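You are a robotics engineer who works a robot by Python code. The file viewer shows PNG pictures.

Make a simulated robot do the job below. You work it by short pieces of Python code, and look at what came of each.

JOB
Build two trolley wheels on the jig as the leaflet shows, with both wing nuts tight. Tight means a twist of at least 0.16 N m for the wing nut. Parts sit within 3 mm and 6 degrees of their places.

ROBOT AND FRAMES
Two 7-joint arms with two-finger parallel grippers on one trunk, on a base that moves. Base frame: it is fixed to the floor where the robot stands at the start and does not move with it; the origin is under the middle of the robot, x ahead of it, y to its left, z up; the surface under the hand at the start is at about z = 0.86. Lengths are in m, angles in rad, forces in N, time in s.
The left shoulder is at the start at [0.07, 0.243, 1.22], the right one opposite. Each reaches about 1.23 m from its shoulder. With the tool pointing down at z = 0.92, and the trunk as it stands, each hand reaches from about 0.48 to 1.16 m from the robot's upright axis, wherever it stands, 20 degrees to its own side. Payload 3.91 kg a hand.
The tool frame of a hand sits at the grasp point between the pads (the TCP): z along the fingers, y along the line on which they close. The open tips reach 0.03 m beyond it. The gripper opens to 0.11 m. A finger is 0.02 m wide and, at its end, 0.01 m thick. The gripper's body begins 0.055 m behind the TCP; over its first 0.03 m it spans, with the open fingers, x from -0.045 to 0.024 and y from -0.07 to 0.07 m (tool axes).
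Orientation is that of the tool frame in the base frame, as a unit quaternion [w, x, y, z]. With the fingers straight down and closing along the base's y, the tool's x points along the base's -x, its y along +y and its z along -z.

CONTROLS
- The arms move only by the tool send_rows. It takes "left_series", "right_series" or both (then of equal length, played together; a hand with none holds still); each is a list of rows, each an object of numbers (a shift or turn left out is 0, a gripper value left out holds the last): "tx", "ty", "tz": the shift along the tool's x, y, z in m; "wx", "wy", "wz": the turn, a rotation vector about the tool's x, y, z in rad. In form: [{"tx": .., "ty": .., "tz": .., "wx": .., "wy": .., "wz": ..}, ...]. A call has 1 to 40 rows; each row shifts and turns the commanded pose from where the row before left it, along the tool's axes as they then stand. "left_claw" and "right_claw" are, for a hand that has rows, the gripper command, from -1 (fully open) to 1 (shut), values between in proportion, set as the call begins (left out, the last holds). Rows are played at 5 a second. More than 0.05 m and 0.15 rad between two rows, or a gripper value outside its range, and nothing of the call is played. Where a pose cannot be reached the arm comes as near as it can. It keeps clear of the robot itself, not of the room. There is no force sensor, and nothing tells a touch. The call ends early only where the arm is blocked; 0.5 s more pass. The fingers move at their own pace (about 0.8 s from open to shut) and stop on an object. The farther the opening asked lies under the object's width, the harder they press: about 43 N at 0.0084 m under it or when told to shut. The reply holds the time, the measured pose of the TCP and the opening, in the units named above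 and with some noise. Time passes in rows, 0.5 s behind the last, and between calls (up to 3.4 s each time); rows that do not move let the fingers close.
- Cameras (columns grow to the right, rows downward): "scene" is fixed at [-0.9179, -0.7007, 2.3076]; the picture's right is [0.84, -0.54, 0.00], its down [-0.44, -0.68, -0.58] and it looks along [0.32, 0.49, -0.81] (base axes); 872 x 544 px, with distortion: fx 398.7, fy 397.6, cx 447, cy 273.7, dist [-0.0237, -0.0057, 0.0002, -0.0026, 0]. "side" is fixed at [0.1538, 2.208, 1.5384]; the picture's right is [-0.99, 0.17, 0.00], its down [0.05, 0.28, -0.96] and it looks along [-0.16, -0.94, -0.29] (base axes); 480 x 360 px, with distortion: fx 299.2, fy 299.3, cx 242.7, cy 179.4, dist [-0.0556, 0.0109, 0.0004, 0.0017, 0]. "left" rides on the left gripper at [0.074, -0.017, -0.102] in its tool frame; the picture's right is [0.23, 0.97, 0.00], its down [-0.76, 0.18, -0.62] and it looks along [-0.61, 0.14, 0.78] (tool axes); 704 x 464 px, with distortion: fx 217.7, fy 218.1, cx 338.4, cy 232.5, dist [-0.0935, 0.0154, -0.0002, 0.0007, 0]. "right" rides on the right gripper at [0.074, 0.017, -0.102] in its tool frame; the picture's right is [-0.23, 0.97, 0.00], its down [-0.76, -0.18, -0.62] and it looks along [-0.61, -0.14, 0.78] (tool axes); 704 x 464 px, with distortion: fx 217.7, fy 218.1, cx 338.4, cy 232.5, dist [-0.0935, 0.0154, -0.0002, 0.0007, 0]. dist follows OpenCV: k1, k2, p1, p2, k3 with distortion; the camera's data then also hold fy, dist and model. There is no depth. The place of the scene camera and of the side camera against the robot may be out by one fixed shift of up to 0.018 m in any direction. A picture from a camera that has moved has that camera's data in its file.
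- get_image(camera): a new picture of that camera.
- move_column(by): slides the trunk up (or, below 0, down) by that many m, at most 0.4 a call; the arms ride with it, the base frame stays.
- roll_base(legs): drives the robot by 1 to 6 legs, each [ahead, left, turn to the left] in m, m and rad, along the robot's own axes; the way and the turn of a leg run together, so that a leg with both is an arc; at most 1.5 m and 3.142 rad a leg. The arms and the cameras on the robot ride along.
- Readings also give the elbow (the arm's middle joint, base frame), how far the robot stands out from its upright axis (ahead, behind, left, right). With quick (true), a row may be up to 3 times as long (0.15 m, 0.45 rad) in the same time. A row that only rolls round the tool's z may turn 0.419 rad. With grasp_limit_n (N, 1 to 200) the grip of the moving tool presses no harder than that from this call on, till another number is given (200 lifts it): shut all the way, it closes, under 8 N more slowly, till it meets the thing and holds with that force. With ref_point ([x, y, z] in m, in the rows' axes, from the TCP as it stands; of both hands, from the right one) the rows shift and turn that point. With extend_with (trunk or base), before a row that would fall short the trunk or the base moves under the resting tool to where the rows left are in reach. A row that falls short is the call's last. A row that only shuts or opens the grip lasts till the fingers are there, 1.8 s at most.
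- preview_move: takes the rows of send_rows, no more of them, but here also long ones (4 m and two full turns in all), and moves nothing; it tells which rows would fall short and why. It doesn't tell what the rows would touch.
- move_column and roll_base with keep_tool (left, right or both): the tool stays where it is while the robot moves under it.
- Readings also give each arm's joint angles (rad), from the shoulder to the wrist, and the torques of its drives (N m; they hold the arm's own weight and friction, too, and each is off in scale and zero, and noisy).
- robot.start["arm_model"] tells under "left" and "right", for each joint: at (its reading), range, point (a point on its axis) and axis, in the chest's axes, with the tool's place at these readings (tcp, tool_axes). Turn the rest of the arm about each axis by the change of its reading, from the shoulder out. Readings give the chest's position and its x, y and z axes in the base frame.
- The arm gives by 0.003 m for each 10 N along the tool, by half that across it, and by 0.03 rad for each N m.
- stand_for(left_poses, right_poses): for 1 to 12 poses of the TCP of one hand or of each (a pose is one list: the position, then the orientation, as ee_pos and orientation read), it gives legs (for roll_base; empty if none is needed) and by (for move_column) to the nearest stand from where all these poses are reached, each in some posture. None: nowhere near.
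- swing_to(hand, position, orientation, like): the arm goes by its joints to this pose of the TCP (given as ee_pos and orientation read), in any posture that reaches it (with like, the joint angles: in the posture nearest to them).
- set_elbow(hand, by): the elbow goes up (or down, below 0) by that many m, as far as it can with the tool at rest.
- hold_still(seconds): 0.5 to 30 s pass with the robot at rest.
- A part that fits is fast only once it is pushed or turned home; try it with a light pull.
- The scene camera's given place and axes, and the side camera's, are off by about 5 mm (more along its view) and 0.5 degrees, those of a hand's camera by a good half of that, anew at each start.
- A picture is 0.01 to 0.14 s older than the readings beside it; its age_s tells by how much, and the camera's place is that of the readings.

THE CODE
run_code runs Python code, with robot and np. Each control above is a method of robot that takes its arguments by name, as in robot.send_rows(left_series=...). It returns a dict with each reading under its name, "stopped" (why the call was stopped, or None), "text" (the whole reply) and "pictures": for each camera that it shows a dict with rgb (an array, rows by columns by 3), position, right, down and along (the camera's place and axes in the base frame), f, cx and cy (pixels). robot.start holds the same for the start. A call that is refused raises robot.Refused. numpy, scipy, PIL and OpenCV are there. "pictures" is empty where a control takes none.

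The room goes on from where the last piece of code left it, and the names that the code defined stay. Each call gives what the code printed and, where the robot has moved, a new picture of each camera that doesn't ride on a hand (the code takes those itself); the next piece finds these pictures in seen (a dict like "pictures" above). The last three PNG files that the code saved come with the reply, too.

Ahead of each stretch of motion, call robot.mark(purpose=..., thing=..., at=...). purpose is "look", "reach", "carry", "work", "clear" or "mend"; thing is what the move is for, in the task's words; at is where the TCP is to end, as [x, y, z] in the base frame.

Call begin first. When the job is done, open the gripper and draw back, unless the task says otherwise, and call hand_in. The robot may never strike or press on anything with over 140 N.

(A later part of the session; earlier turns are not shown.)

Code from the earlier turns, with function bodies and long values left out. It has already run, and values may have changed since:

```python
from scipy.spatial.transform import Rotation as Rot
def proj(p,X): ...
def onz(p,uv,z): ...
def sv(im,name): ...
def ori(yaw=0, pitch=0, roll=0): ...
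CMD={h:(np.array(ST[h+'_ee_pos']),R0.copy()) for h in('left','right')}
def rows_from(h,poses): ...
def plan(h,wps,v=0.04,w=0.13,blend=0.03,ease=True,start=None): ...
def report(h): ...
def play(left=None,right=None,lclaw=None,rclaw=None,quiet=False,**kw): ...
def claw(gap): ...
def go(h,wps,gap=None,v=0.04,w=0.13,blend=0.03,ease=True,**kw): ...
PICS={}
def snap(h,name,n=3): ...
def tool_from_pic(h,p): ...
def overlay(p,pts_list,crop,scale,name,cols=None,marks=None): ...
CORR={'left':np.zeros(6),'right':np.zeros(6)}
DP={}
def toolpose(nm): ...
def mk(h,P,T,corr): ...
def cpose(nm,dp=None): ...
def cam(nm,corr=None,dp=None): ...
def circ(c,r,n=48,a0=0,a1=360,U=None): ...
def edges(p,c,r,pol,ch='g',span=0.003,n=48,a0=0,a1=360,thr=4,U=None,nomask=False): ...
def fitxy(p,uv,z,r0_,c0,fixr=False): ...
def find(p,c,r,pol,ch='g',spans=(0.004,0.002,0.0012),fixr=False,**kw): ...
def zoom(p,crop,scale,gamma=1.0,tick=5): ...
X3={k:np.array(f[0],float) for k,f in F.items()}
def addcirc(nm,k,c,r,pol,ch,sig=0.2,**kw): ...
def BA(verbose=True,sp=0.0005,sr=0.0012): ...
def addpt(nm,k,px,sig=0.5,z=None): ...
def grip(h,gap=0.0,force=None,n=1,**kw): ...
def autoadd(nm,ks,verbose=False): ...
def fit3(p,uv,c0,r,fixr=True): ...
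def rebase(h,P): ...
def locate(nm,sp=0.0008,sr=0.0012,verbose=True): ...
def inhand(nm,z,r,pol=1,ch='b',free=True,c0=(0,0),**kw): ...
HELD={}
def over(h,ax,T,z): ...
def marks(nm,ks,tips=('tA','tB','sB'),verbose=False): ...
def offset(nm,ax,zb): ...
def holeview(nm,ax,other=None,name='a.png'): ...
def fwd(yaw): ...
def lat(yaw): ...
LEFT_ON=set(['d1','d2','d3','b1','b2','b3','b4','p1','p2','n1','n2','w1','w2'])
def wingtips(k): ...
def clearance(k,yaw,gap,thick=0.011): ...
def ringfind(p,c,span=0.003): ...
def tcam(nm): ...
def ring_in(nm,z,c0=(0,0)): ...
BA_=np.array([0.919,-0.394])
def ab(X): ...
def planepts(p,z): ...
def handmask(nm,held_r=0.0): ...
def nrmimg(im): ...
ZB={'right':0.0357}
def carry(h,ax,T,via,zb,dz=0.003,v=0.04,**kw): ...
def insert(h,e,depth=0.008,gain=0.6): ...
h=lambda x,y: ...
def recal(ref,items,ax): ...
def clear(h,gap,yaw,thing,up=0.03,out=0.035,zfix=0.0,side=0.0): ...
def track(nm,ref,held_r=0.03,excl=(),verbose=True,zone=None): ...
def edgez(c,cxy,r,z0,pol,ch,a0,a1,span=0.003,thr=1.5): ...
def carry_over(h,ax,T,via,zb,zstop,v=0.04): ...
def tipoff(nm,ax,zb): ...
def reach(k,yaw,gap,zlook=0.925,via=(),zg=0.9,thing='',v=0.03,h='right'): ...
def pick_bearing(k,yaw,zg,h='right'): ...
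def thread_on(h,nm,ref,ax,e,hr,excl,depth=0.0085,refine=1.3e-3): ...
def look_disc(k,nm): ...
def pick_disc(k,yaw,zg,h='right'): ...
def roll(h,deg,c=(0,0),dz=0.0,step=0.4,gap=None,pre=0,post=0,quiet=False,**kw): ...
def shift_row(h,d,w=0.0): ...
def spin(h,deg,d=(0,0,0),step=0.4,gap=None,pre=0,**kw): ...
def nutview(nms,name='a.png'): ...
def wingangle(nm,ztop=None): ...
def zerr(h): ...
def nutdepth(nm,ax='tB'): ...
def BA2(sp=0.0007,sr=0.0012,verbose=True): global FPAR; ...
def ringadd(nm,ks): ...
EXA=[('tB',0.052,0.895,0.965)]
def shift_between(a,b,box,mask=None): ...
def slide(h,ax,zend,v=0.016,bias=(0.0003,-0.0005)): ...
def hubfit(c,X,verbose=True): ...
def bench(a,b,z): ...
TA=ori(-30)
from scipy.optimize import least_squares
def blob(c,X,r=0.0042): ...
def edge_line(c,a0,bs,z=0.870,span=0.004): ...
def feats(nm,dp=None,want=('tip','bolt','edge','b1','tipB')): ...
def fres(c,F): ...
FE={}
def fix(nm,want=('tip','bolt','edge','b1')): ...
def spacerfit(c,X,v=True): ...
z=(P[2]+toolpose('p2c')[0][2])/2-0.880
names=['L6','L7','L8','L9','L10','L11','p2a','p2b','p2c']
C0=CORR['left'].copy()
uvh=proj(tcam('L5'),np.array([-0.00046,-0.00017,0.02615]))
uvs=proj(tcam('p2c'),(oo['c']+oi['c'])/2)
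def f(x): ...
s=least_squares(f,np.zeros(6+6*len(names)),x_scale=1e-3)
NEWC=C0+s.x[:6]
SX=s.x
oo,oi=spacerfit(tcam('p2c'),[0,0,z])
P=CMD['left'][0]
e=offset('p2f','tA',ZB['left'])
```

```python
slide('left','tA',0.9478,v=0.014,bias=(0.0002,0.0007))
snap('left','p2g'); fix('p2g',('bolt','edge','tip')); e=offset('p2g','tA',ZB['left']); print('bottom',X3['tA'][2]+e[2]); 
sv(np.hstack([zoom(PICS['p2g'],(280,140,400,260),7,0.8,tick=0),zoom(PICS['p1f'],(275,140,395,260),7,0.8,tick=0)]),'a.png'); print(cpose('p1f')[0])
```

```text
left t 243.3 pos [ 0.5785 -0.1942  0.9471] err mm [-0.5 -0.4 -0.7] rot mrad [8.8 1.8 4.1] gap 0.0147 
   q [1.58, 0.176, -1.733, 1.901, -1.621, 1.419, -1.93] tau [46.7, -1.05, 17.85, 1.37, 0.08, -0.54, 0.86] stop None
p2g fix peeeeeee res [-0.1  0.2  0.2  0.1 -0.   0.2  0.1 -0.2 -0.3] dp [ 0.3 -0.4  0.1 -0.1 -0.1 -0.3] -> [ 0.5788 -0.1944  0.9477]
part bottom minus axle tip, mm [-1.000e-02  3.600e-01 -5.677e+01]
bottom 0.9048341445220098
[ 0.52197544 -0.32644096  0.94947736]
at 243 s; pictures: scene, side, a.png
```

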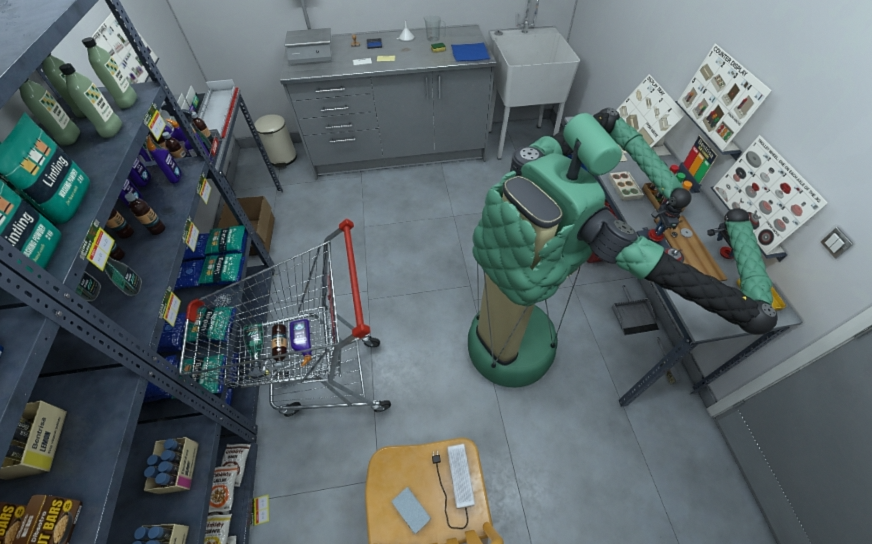

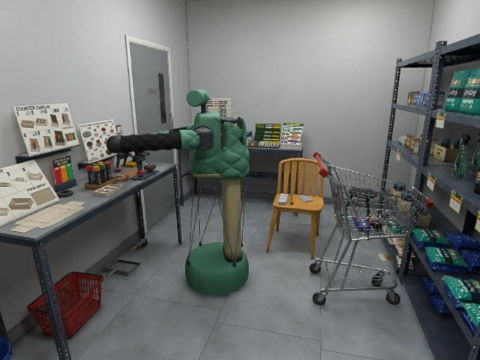

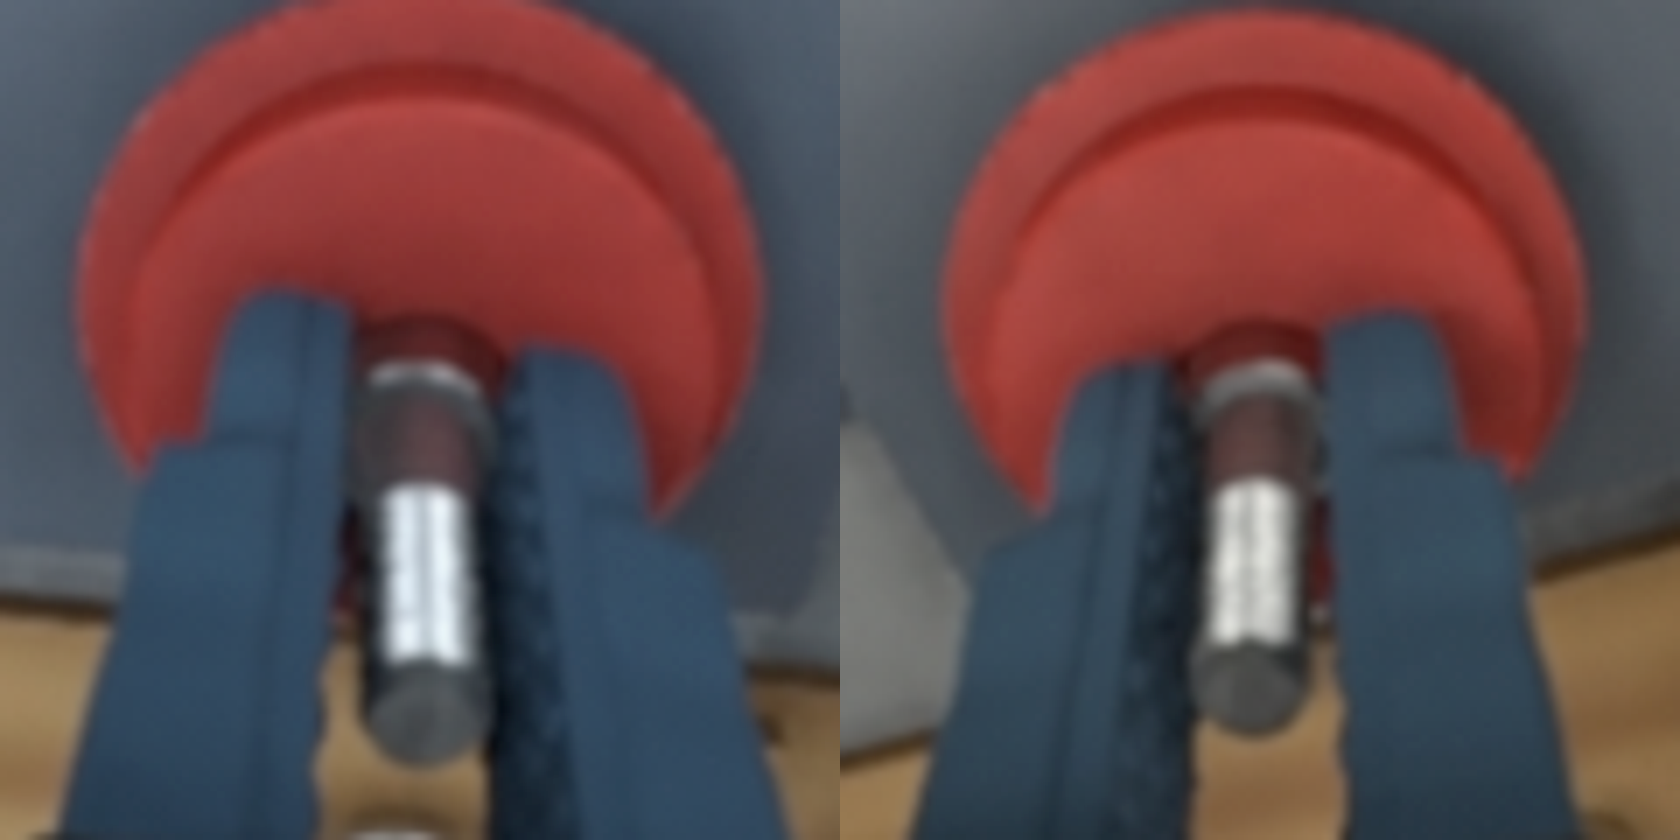

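```python
ims=[]
for nm in('L1','L2'):
    c=cam(nm); X0=np.array([1.026,0.15,0.880]); 
    ims.append(overlay(c,[proj(c,circ(X0,0.05,60)),proj(c,circ(X0,0.0295,40)),proj(c,circ(X0-[0,0,0.022],0.05,60))],(255,220,365,290),8,None))
sv(np.hstack(ims),'a.png')
TY=ori(-20,10)
P=CMD['left'][0]; Hy=np.array([1.026,0.15,0.869])-TY@[0,0,0.028]
way=[(P+[0,0,0.065],TA),(bench(0.62,0.25,1.02),ori(-26)),(bench(0.68,0.49,1.0),ori(-22,4)),(Hy+np.r_[-0.035*BA_,0.06],TY),(Hy+np.r_[-0.012*BA_,0.04],TY)]
poses=plan('left',way+[(Hy,TY)],v=0.047,blend=[0.03,0.06,0.07,0.03,0.01]); print(len(poses))
r=robot.preview_move(left_series=rows_from('left',poses)); print(r['text'])
```

```text
17
every row is in reach
at 243 s; pictures: scene, side, a.png
```

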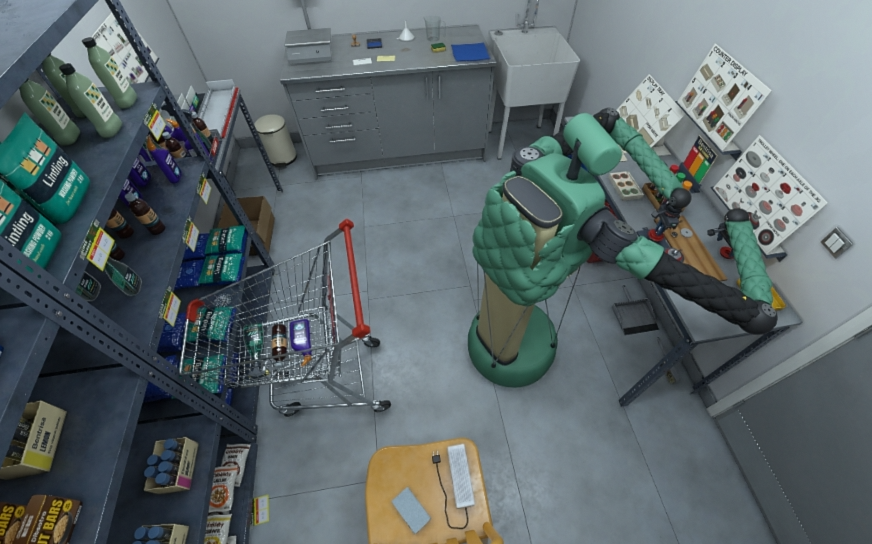

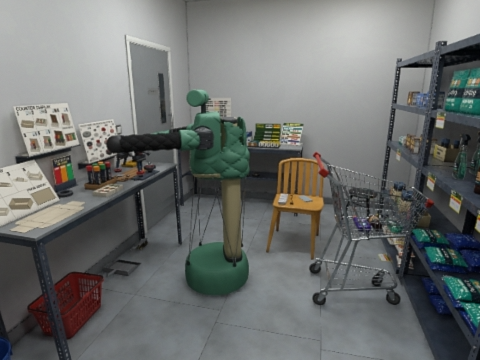

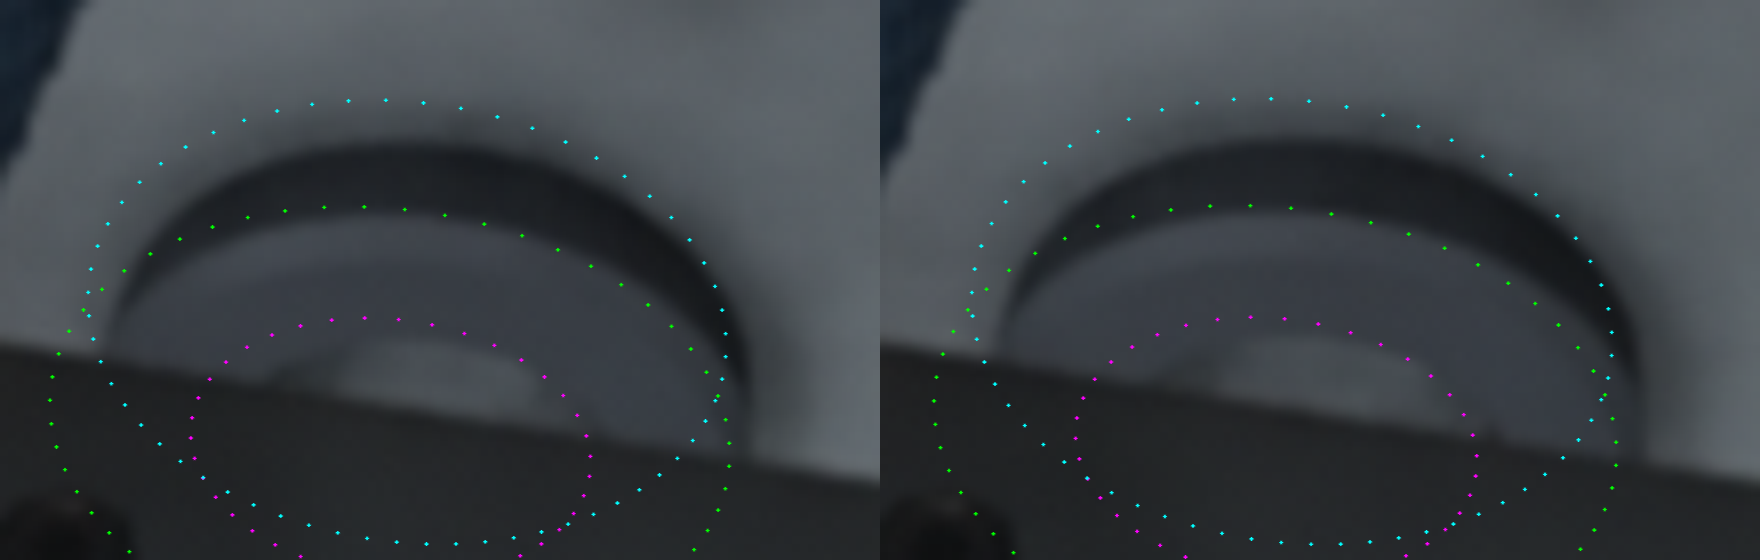

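```python
X3['yA']=np.array([1.032,0.154,0.880]); Hy=np.r_[X3['yA'][:2],0.869]-TY@[0,0,0.028]
P=CMD['left'][0]
robot.mark(purpose='clear',thing='spacer of the second wheel',at=(P+[0,0,0.04]).tolist())
play(left=[(P,TA),(P,TA)]+plan('left',[(P+[0,0,0.04],TA)],v=0.025),lclaw=claw(0.05))
snap('left','p2h')
robot.mark(purpose='reach',thing='tyre of the second wheel',at=Hy.tolist())
way=[(P+[0,0,0.078],TA),(bench(0.62,0.25,1.02),ori(-26)),(bench(0.68,0.49,1.0),ori(-22,4)),(Hy+np.r_[-0.035*BA_,0.06],TY),(Hy+np.r_[-0.008*BA_,0.036],TY)]
go('left',way,gap=0.11,v=0.047,blend=[0.018,0.06,0.07,0.03])
snap('left','yA1'); c=cam('yA1'); print(toolpose('yA1')[0])
oi=find(c,X3['yA'],0.0295,-1,'g',spans=(0.005,0.003,0.002),n=72,thr=1.5); print(np.round(oi['c']*1e3,1),oi['r'],oi['rms'],oi['n'])
overlay(c,[oi['uv'],proj(c,circ(oi['c']-[0,0,0.011],0.05,60))],(0,0,704,464),2,'a.png')
sv(np.hstack([zoom(PICS['p2h'],(270,100,420,260),5,0.8,tick=0),zoom(PICS['p1g'],(260,60,410,220),5,0.8,tick=0)]),'b.png')
```

```text
left t 245.1 pos [ 0.5778 -0.1945  0.9873] err mm [-1.2 -0.7 -0.5] rot mrad [ 0.9 -4.4  7.9] gap 0.0505 
   q [1.618, 0.183, -1.691, 1.916, -1.578, 1.45, -1.93] tau [46.66, 1.25, 18.06, 1.33, 0.36, 0.02, 0.94] stop None
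left t 248.9 pos [1.0168 0.1565 0.9334] err mm [-3.3 -2.3  0.8] rot mrad [ 0.6  1.6 -0. ] gap 0.1095 
   q [1.525, 0.469, -1.677, 1.154, -1.62, 1.269, -2.793] tau [58.53, 0.7, 15.53, 0.85, 0.25, -0.15, 0.89] stop None
[1.01669096 0.15703526 0.93459311]
[1031.8  152.9  880. ] 0.02963721071732235 0.00022027720296018878 66
at 249 s; pictures: scene, side, a.png, b.png
```

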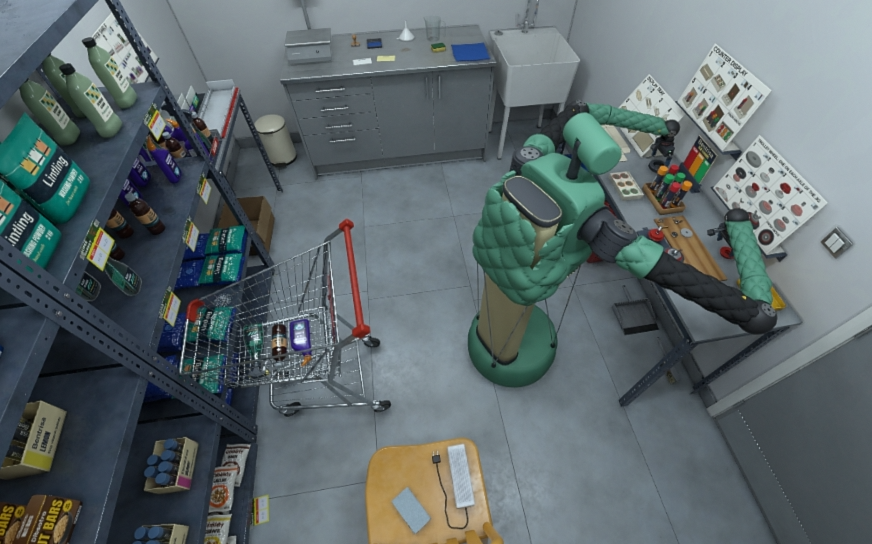

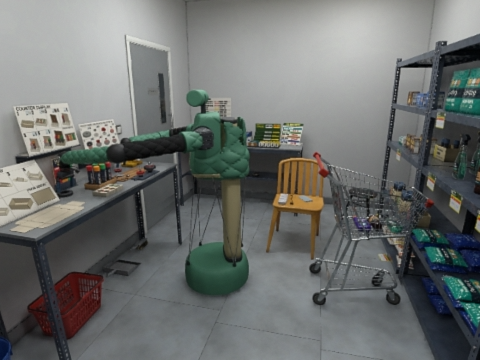

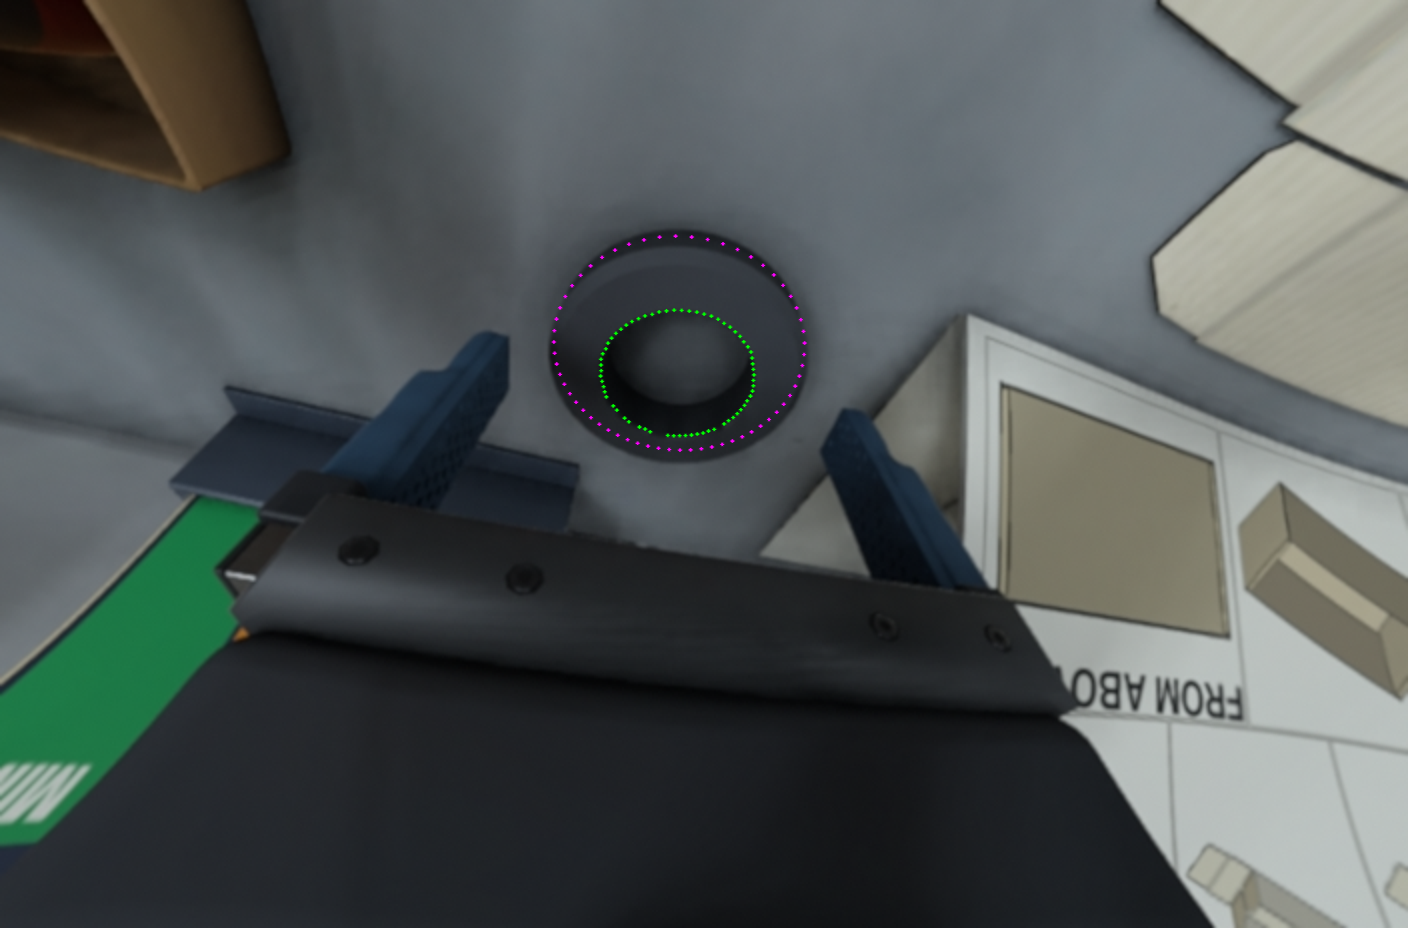

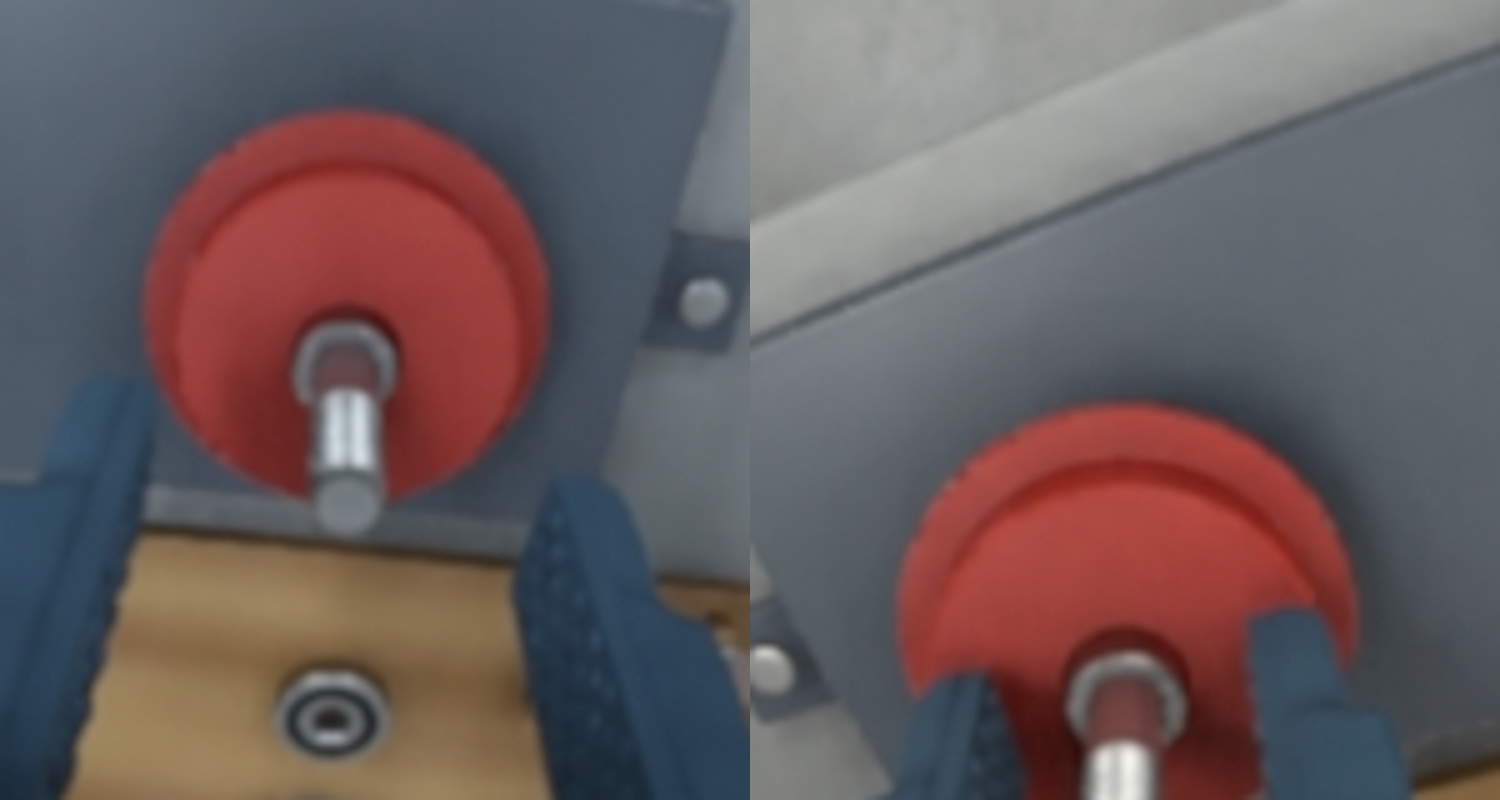

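```python
print('tent corner ab',ab(np.ravel(onz(c,np.array([484.,157.]),0.859))),ab(np.ravel(onz(c,np.array([381.,276.]),0.859))),'tyre',ab(oi['c']))
assert ab(np.ravel(onz(c,np.array([484.,157.]),0.859)))[1]-ab(oi['c'])[1]>0.083
X3['yA']=oi['c']; Hy=np.r_[X3['yA'][:2],0.869]-TY@[0,0,0.028]+0.0008*lat(-20)+0.001*fwd(-20)
go('left',[(Hy+[0,0,0.017]-0.002*fwd(-20),TY),(Hy,TY)],v=0.010,blend=0.008)
def tyrefit(c,X):
    oi=find(c,X,0.0295,-1,'g',spans=(0.004,0.003,0.002),n=72,thr=1.5); print('tyre hole',np.round(oi['c']*1e3,1),round(oi['r']*1e3,2),round(oi['rms']*1e3,2),oi['n']); return oi
snap('left','yA2'); c=cam('yA2'); P,T_=cpose('yA2'); oi=tyrefit(c,X3['yA']); loc=T_.T@(oi['c']-[0,0,0.011]-P); print(P,'mid in tool',np.round(loc*1e3,1))
assert abs(loc[0])<0.004 and abs(loc[1])<0.003 and P[2]<0.8995
grip('left',0,25)
snap('left','yA3'); c=cam('yA3'); P,T_=cpose('yA3'); oi=tyrefit(c,X3['yA']); print(P,'top in tool',np.round(T_.T@(oi['c']-P)*1e3,1))
overlay(c,[oi['uv']],(104,0,604,300),2,'a.png');
```

```text
tent corner ab [0.83583307 0.65114589] [1.02614371 0.64823964] tyre [0.88798482 0.54707162]
left t 250.2 pos [1.0272 0.1533 0.8952] err mm [-1.3 -1.7 -1.4] rot mrad [-0.3 -2.3  2. ] gap 0.1095 
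   q [1.485, 0.438, -1.681, 1.091, -1.632, 1.229, -2.817] tau [60.44, 1.72, 15.61, 1.3, 0.34, -0.24, 0.89] stop None
tyre hole [1031.   153.4  880. ] 29.52 0.26 59
[1.02771268 0.15296028 0.89639214] mid in tool [ 1.9  1.6 27.5]
left t 251.2 pos [1.0293 0.1527 0.8961] err mm [ 0.8 -2.3 -0.5] rot mrad [ 0.6  1.6 -0. ] gap 0.0994 
   q [1.485, 0.436, -1.682, 1.091, -1.634, 1.23, -2.819] tau [60.2, 1.63, 16.35, 0.93, 0.37, -0.2, 0.89] stop None
tyre hole [1032.   151.5  880. ] 29.73 0.21 60
[1.02901186 0.15238398 0.8963393 ] top in tool [-0.2  0.2 16.6]
at 251 s; pictures: scene, side, a.png
```

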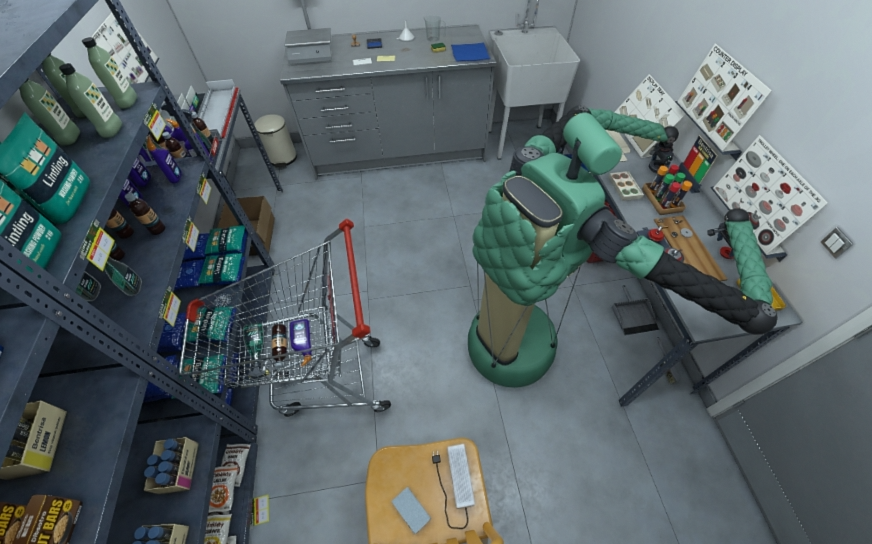

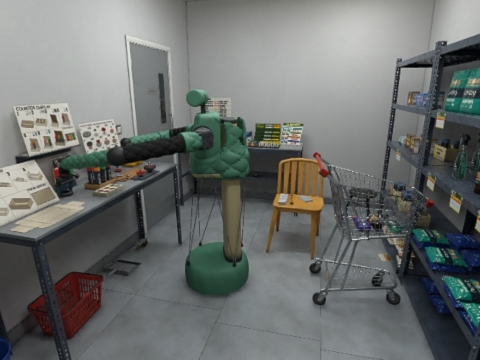

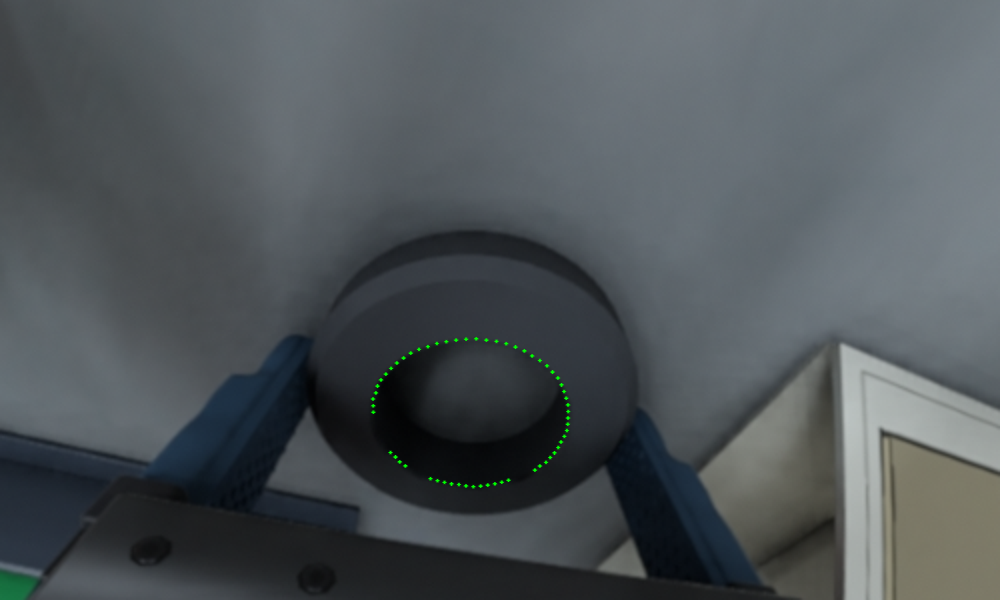

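```python
TOP={'left':T_.T@(oi['c']-P)}; UP={'left':T_.T@np.array([0,0,1.])}; BOT={'left':TOP['left']-0.022*UP['left']}
def at_axle(h,T,zb): return np.r_[X3['tA'][:2],zb]-T@BOT[h]
P=CMD['left'][0]; H=at_axle('left',TY,0.9616)
robot.mark(purpose='carry',thing='tyre of the second wheel',at=at_axle('left',TY,0.901).tolist())
poses=plan('left',[(P+np.r_[-0.004*BA_,0.035],TY),(bench(0.655,0.525,0.995),TY),(bench(0.605,0.2,1.035),TY),(H+[0,0,0.024],TY),(H+[0,0,-0.004],TY)],v=0.045,blend=[0.025,0.08,0.05,0.02])
poses+=plan('left',[(at_axle('left',TY,0.9165),TY)],v=0.013,start=poses[-1])
play(left=poses)
snap('left','yA4'); fix('yA4',('tip','bolt','edge')); c=cam('yA4'); P,T_=cpose('yA4'); top=P+T_@TOP['left']; oi=tyrefit(c,top); print('top',np.round(top,4),'offset mm',np.round((oi['c']-X3['tA'])[:2]*1e3,2), fit3(c,oi['uv'],oi['c'],0.0296))
overlay(c,[oi['uv'],proj(c,circ(X3['tA'],0.004,16)),proj(c,circ([*X3['tA'][:2],0.9126],0.0284,40))],(104,0,604,300),3,'a.png');
```

```text
left t 256.4 pos [ 0.5753 -0.1925  0.9536] err mm [ 0.2  0.3 -1.2] rot mrad [ 0.6  1.6 -0. ] gap 0.0994 
   q [1.564, 0.197, -1.726, 1.986, -1.826, 1.41, -1.667] tau [47.21, 0.53, 18.23, 2.81, 0.29, -0.03, 0.93] stop None
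yA4 fix peeeeeee res [ 0.2 -0.7 -0.3 -0.3 -0.4 -0.3 -0.2 -0.2 -0.6] dp [ 0.8 -0.3 -1.7 -0.3 -0.7  0. ] -> [ 0.5762 -0.1929  0.9534]
tyre hole [ 579.4 -193.8  937. ] 29.54 0.21 61
top [ 0.5792 -0.1938  0.937 ] offset mm [ 1.42 -0.01] (array([ 0.57937695, -0.19368274,  0.93715472,  0.00957024,  0.00953631]), np.float64(0.00016255679584478288))
at 256 s; pictures: scene, side, a.png
```

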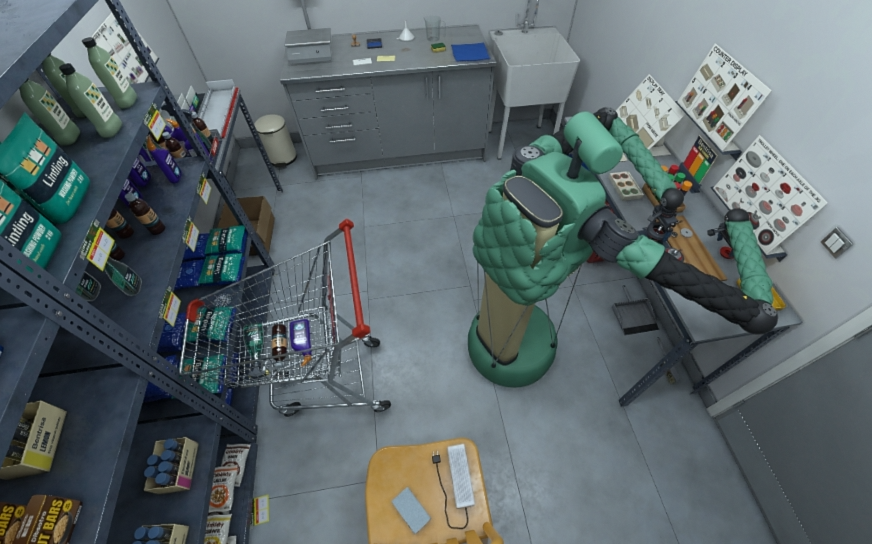

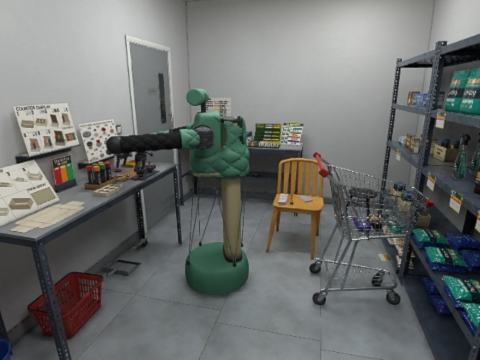

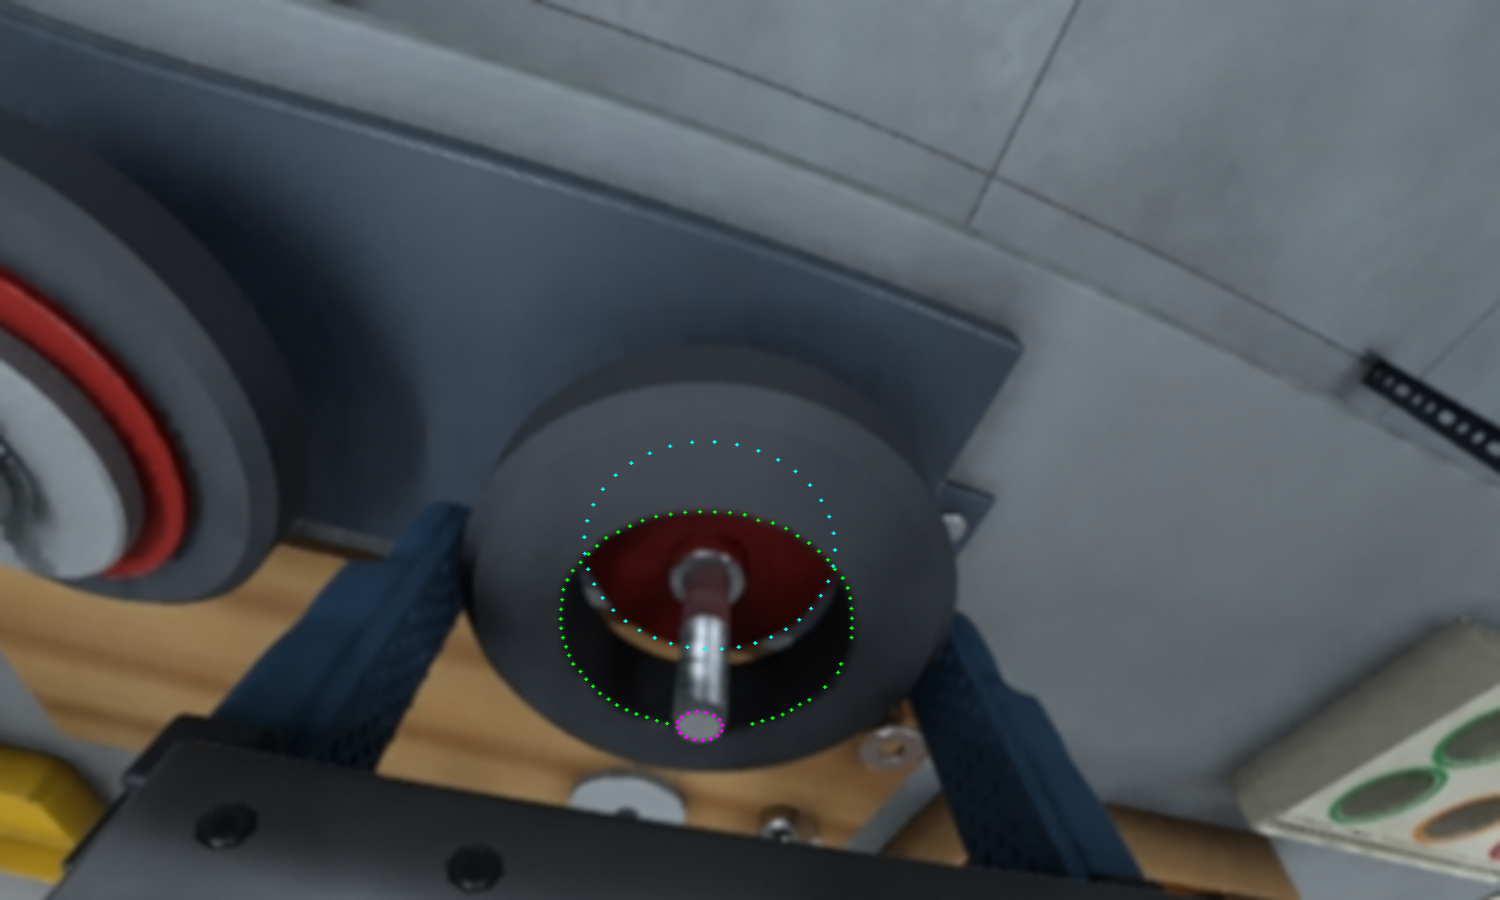

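```python
P=CMD['left'][0]+[-0.001,0,0]
play(left=[(P-[0,0,0.001],TY),(P-[0,0,0.004],TY),(P-[0,0,0.008],TY)])
def tyre_state(nm):
    snap('left',nm); fix(nm,('tip','edge')); c=cam(nm); P,T_=cpose(nm); top=P+T_@TOP['left']; oi=tyrefit(c,top); f3=fit3(c,oi['uv'],oi['c'],0.0296)[0]
    print('top',np.round(top,4),'offset mm',np.round((oi['c']-X3['tA'])[:2]*1e3,2),'free z',round(f3[2],4),'tilt',np.round(np.degrees(f3[3:]),1)); return c,oi,top,f3
c,oi,top,f3=tyre_state('yA5')
assert top[2]<0.9312 and np.abs(f3[3:]).max()<0.035
play(left=[(P-[0,0,0.012],TY),(P-[0,0,0.0155],TY),(P-[0,0,0.0175],TY)])
c,oi,top,f3=tyre_state('yA6')
overlay(c,[oi['uv'],proj(c,circ(X3['tA'],0.004,16))],(104,0,604,300),2,'a.png');
```

```text
left t 257.2 pos [ 0.5756 -0.1931  0.949 ] err mm [ 1.5 -0.3  2.2] rot mrad [ 2.  -0.7  2.1] gap 0.0994 
   q [1.559, 0.195, -1.733, 1.984, -1.836, 1.407, -1.665] tau [44.57, -0.15, 14.97, 3.39, 0.72, -0.14, 0.91] stop None
yA5 fix peeeeeee res [ 0.3 -0.6 -0.3 -0.4 -0.4 -0.1 -0.4 -0.2 -0.3] dp [ 0.9  0.2 -1.6 -0.3 -0.6  0.1] -> [ 0.5762 -0.1929  0.9476]
tyre hole [ 579.4 -193.7  931.3] 29.68 0.18 56
top [ 0.5792 -0.1938  0.9313] offset mm [1.35 0.05] free z 0.9312 tilt [-0.3  0.3]
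Traceback (most recent call last):
  File "code132", line 7, in <module>
    assert top[2]<0.9312 and np.abs(f3[3:]).max()<0.035
           ^^^^^^^^^^^^^^^^^^^^^^^^^^^^^^^^^^^^^^^^^^^^
AssertionError
at 257 s; pictures: scene, side
```

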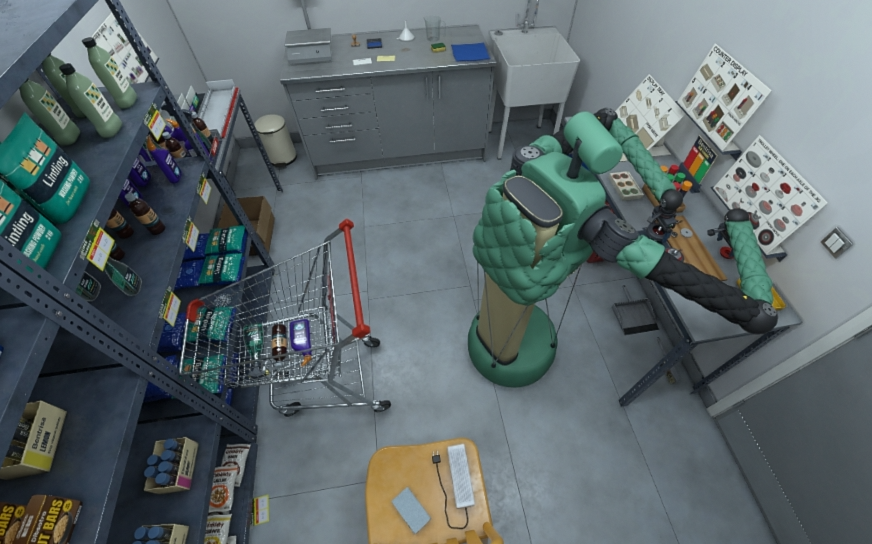

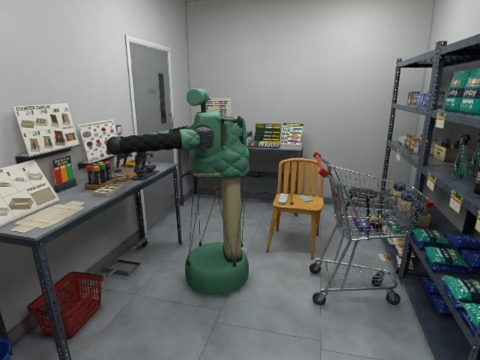

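```python
ims=[]
for nm in('yA4','yA5'):
    c=cam(nm); P,T_=cpose(nm); top=P+T_@TOP['left']
    c['rgb']=(255*(c['rgb']/255.)**0.55).astype(np.uint8)
    ims.append(overlay(c,[proj(c,circ(top-[0,0,0.022],0.0296,40)),proj(c,circ([0.5785,-0.1938,0.9126],0.0284,40))],(280,160,400,250),7,None))
b=[zoom(PICS[n],(275,160,395,250),7,0.55,tick=0) for n in('y4','y5')]
sv(np.vstack([np.hstack(ims),np.hstack(b)]),'a.png')
for n in('y4','y5','y6'): print(n,cpose(n)[0],PICS[n]['cmd'][0])
print(CMD['left'][0],toolpose('yA5')[0],tool_from_pic('left',PICS['yA5'])[0])
```

```text
y4 [ 0.52196797 -0.3276558   0.95742658] [ 0.52154669 -0.32643365  0.9558    ]
y5 [ 0.52143057 -0.32593785  0.9481648 ] [ 0.52124005 -0.32554527  0.9473    ]
y6 [ 0.52158768 -0.32596699  0.93997228] [ 0.52127185 -0.32578174  0.937     ]
[ 0.57408303 -0.19283581  0.94684444] [ 0.57524064 -0.19318516  0.94924937] [ 0.57488129 -0.19327032  0.94949875]
at 257 s; pictures: a.png
```

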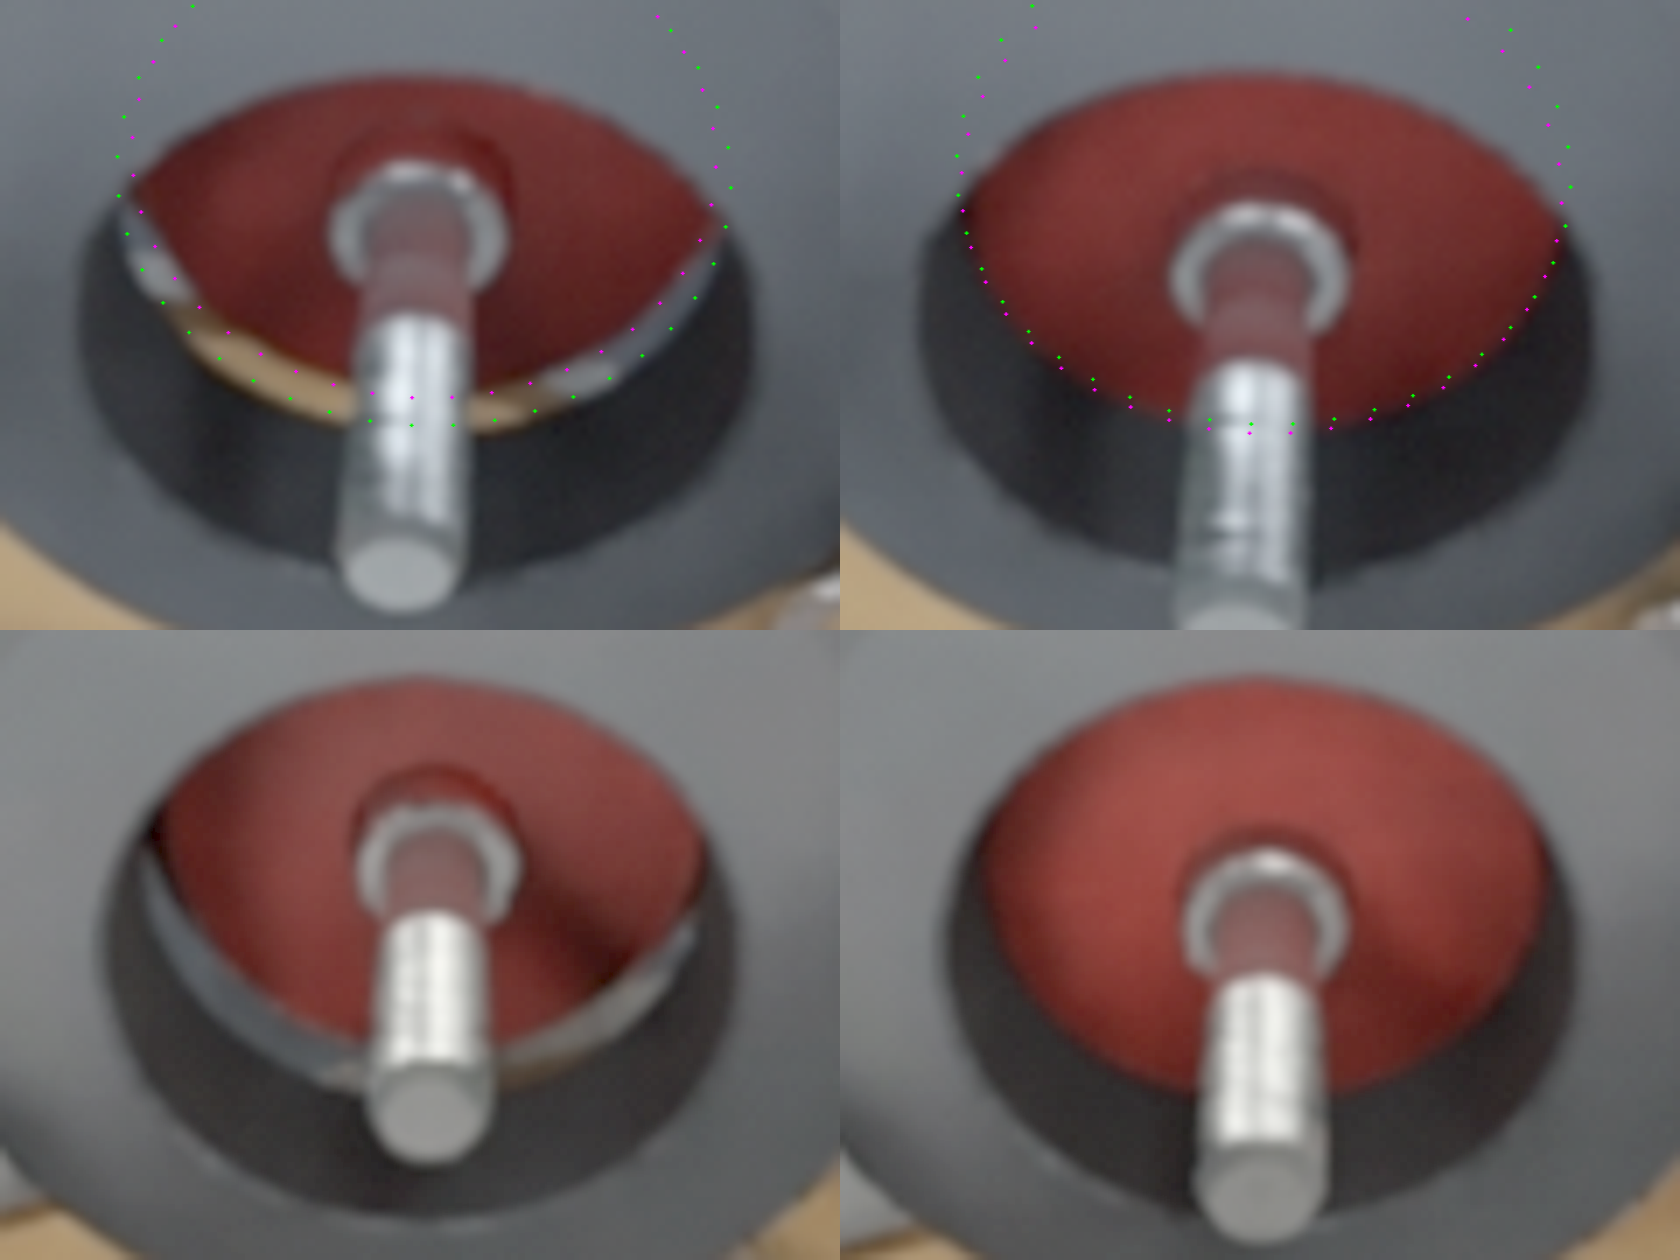

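```python
P=CMD['left'][0]
play(left=[(P-[0,0,0.0025],TY),(P-[0,0,0.005],TY)])
c,oi,top,f3=tyre_state('yA6')
assert top[2]<0.9275 and np.abs(f3[3:]).max()<0.035
play(left=[(P-[0,0,0.008],TY),(P-[0,0,0.0105],TY)])
c,oi,top,f3=tyre_state('yA7')
overlay(c,[oi['uv'],proj(c,circ(X3['tA'],0.004,16))],(104,0,604,300),2,'a.png');
```

```text
left t 257.9 pos [ 0.576  -0.1929  0.9462] err mm [ 1.9 -0.1  4.4] rot mrad [  2.4 -10.9   0.5] gap 0.0996 
   q [1.557, 0.195, -1.738, 1.986, -1.848, 1.405, -1.66] tau [39.64, -0.84, 10.69, 1.81, 1.0, -0.15, 0.81] stop None
yA6 fix peeeeeee res [ 0.2 -0.5 -0.  -0.1 -0.2 -0.1 -0.2 -0.2 -0.3] dp [ 0.1  0.2 -1.4 -0.2 -0.3 -0. ] -> [ 0.576  -0.1928  0.9456]
tyre hole [ 578.8 -193.3  929.2] 30.24 0.53 57
top [ 0.5792 -0.1936  0.9292] offset mm [0.72 0.47] free z 0.9296 tilt [-2.9  0.9]
Traceback (most recent call last):
  File "code134", line 4, in <module>
    assert top[2]<0.9275 and np.abs(f3[3:]).max()<0.035
           ^^^^^^^^^^^^^^^^^^^^^^^^^^^^^^^^^^^^^^^^^^^^
AssertionError
at 258 s; pictures: scene, side
```

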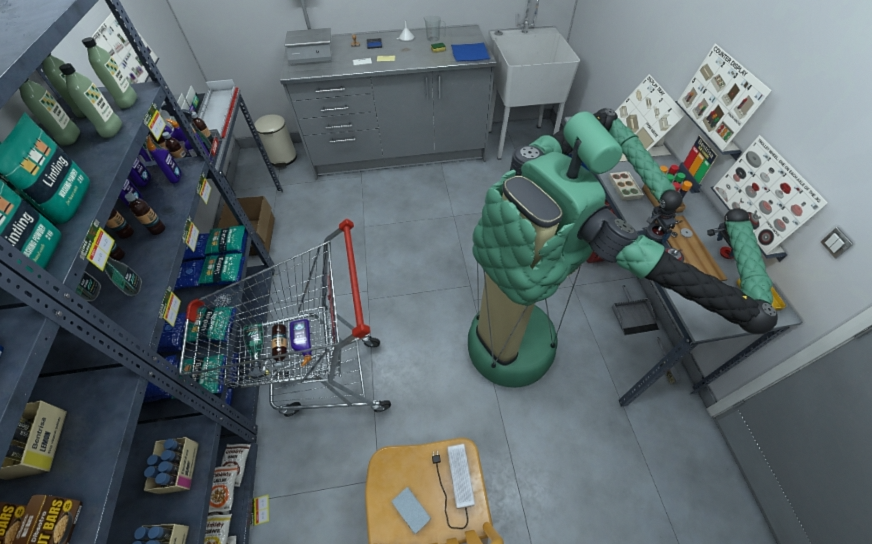

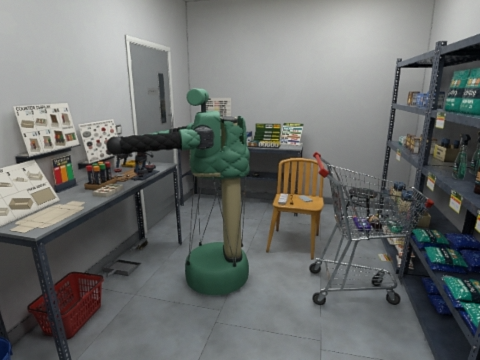

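```python
ims=[]
for nm in('yA4','yA5','yA6'):
    c=cam(nm); P,T_=cpose(nm); top=P+T_@TOP['left']; oi=tyrefit(c,top); f3,rms=fit3(c,oi['uv'],oi['c'],0.0296); print(nm,np.round(f3[:3]*1e3,1),np.round(np.degrees(f3[3:]),1),rms)
    c['rgb']=(255*(c['rgb']/255.)**0.55).astype(np.uint8)
    ims.append(overlay(c,[proj(c,circ(top,0.0296,40))],(245,105,435,270),4,None))
sv(np.hstack(ims),'a.png')
sv(np.hstack([zoom(PICS[n],(280,160,400,260),7,0.55,tick=5) for n in('yA5','yA6')]),'b.png')
# the hub as it lay, from pictures with the hub in plain view
for nm in('L11','p2h'):
    if nm=='p2h': fix(nm,('tip','bolt','edge','b1'))
    oh,od=hubfit(cam(nm),[*X3['tA'][:2],0.9126]); print(np.round(fit3(cam(nm),od['uv'],od['c'],0.0284)[0]*1e3,1))
```

```text
tyre hole [ 579.4 -193.8  937. ] 29.54 0.21 61
yA4 [ 579.4 -193.7  937.2] [0.5 0.5] 0.00016255679584478288
tyre hole [ 579.4 -193.7  931.3] 29.68 0.18 56
yA5 [ 579.4 -193.7  931.2] [-0.3  0.3] 0.0001659567392035685
tyre hole [ 578.8 -193.3  929.2] 30.24 0.53 57
yA6 [ 578.5 -193.4  929.6] [-2.9  0.9] 0.0004358977402173184
hole [ 578.39 -193.36  912.6 ] 8.6 0.12 26 | drum [ 579.26 -193.42  912.6 ] 29.53 0.24 46
[ 577.8 -193.4  916.6  -89.3    2.3]
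p2h fix pppeeeeeee res [ 0.  -0.7  0.3  0.5 -0.   0.5 -0.2 -0.1 -0.   0.2 -0.2 -0.3 -0.4] dp [ 0.9  0.4 -0.   0.  -1.2 -0.3] -> [ 0.5792 -0.1947  0.9881]
hole [ 581.2  -194.69  912.6 ] 8.93 0.22 24 | drum [ 578.13 -193.6   912.6 ] 28.75 0.31 42
[ 578.1 -193.7  911.9  -54.7    8.5]
at 258 s; pictures: b.png
```

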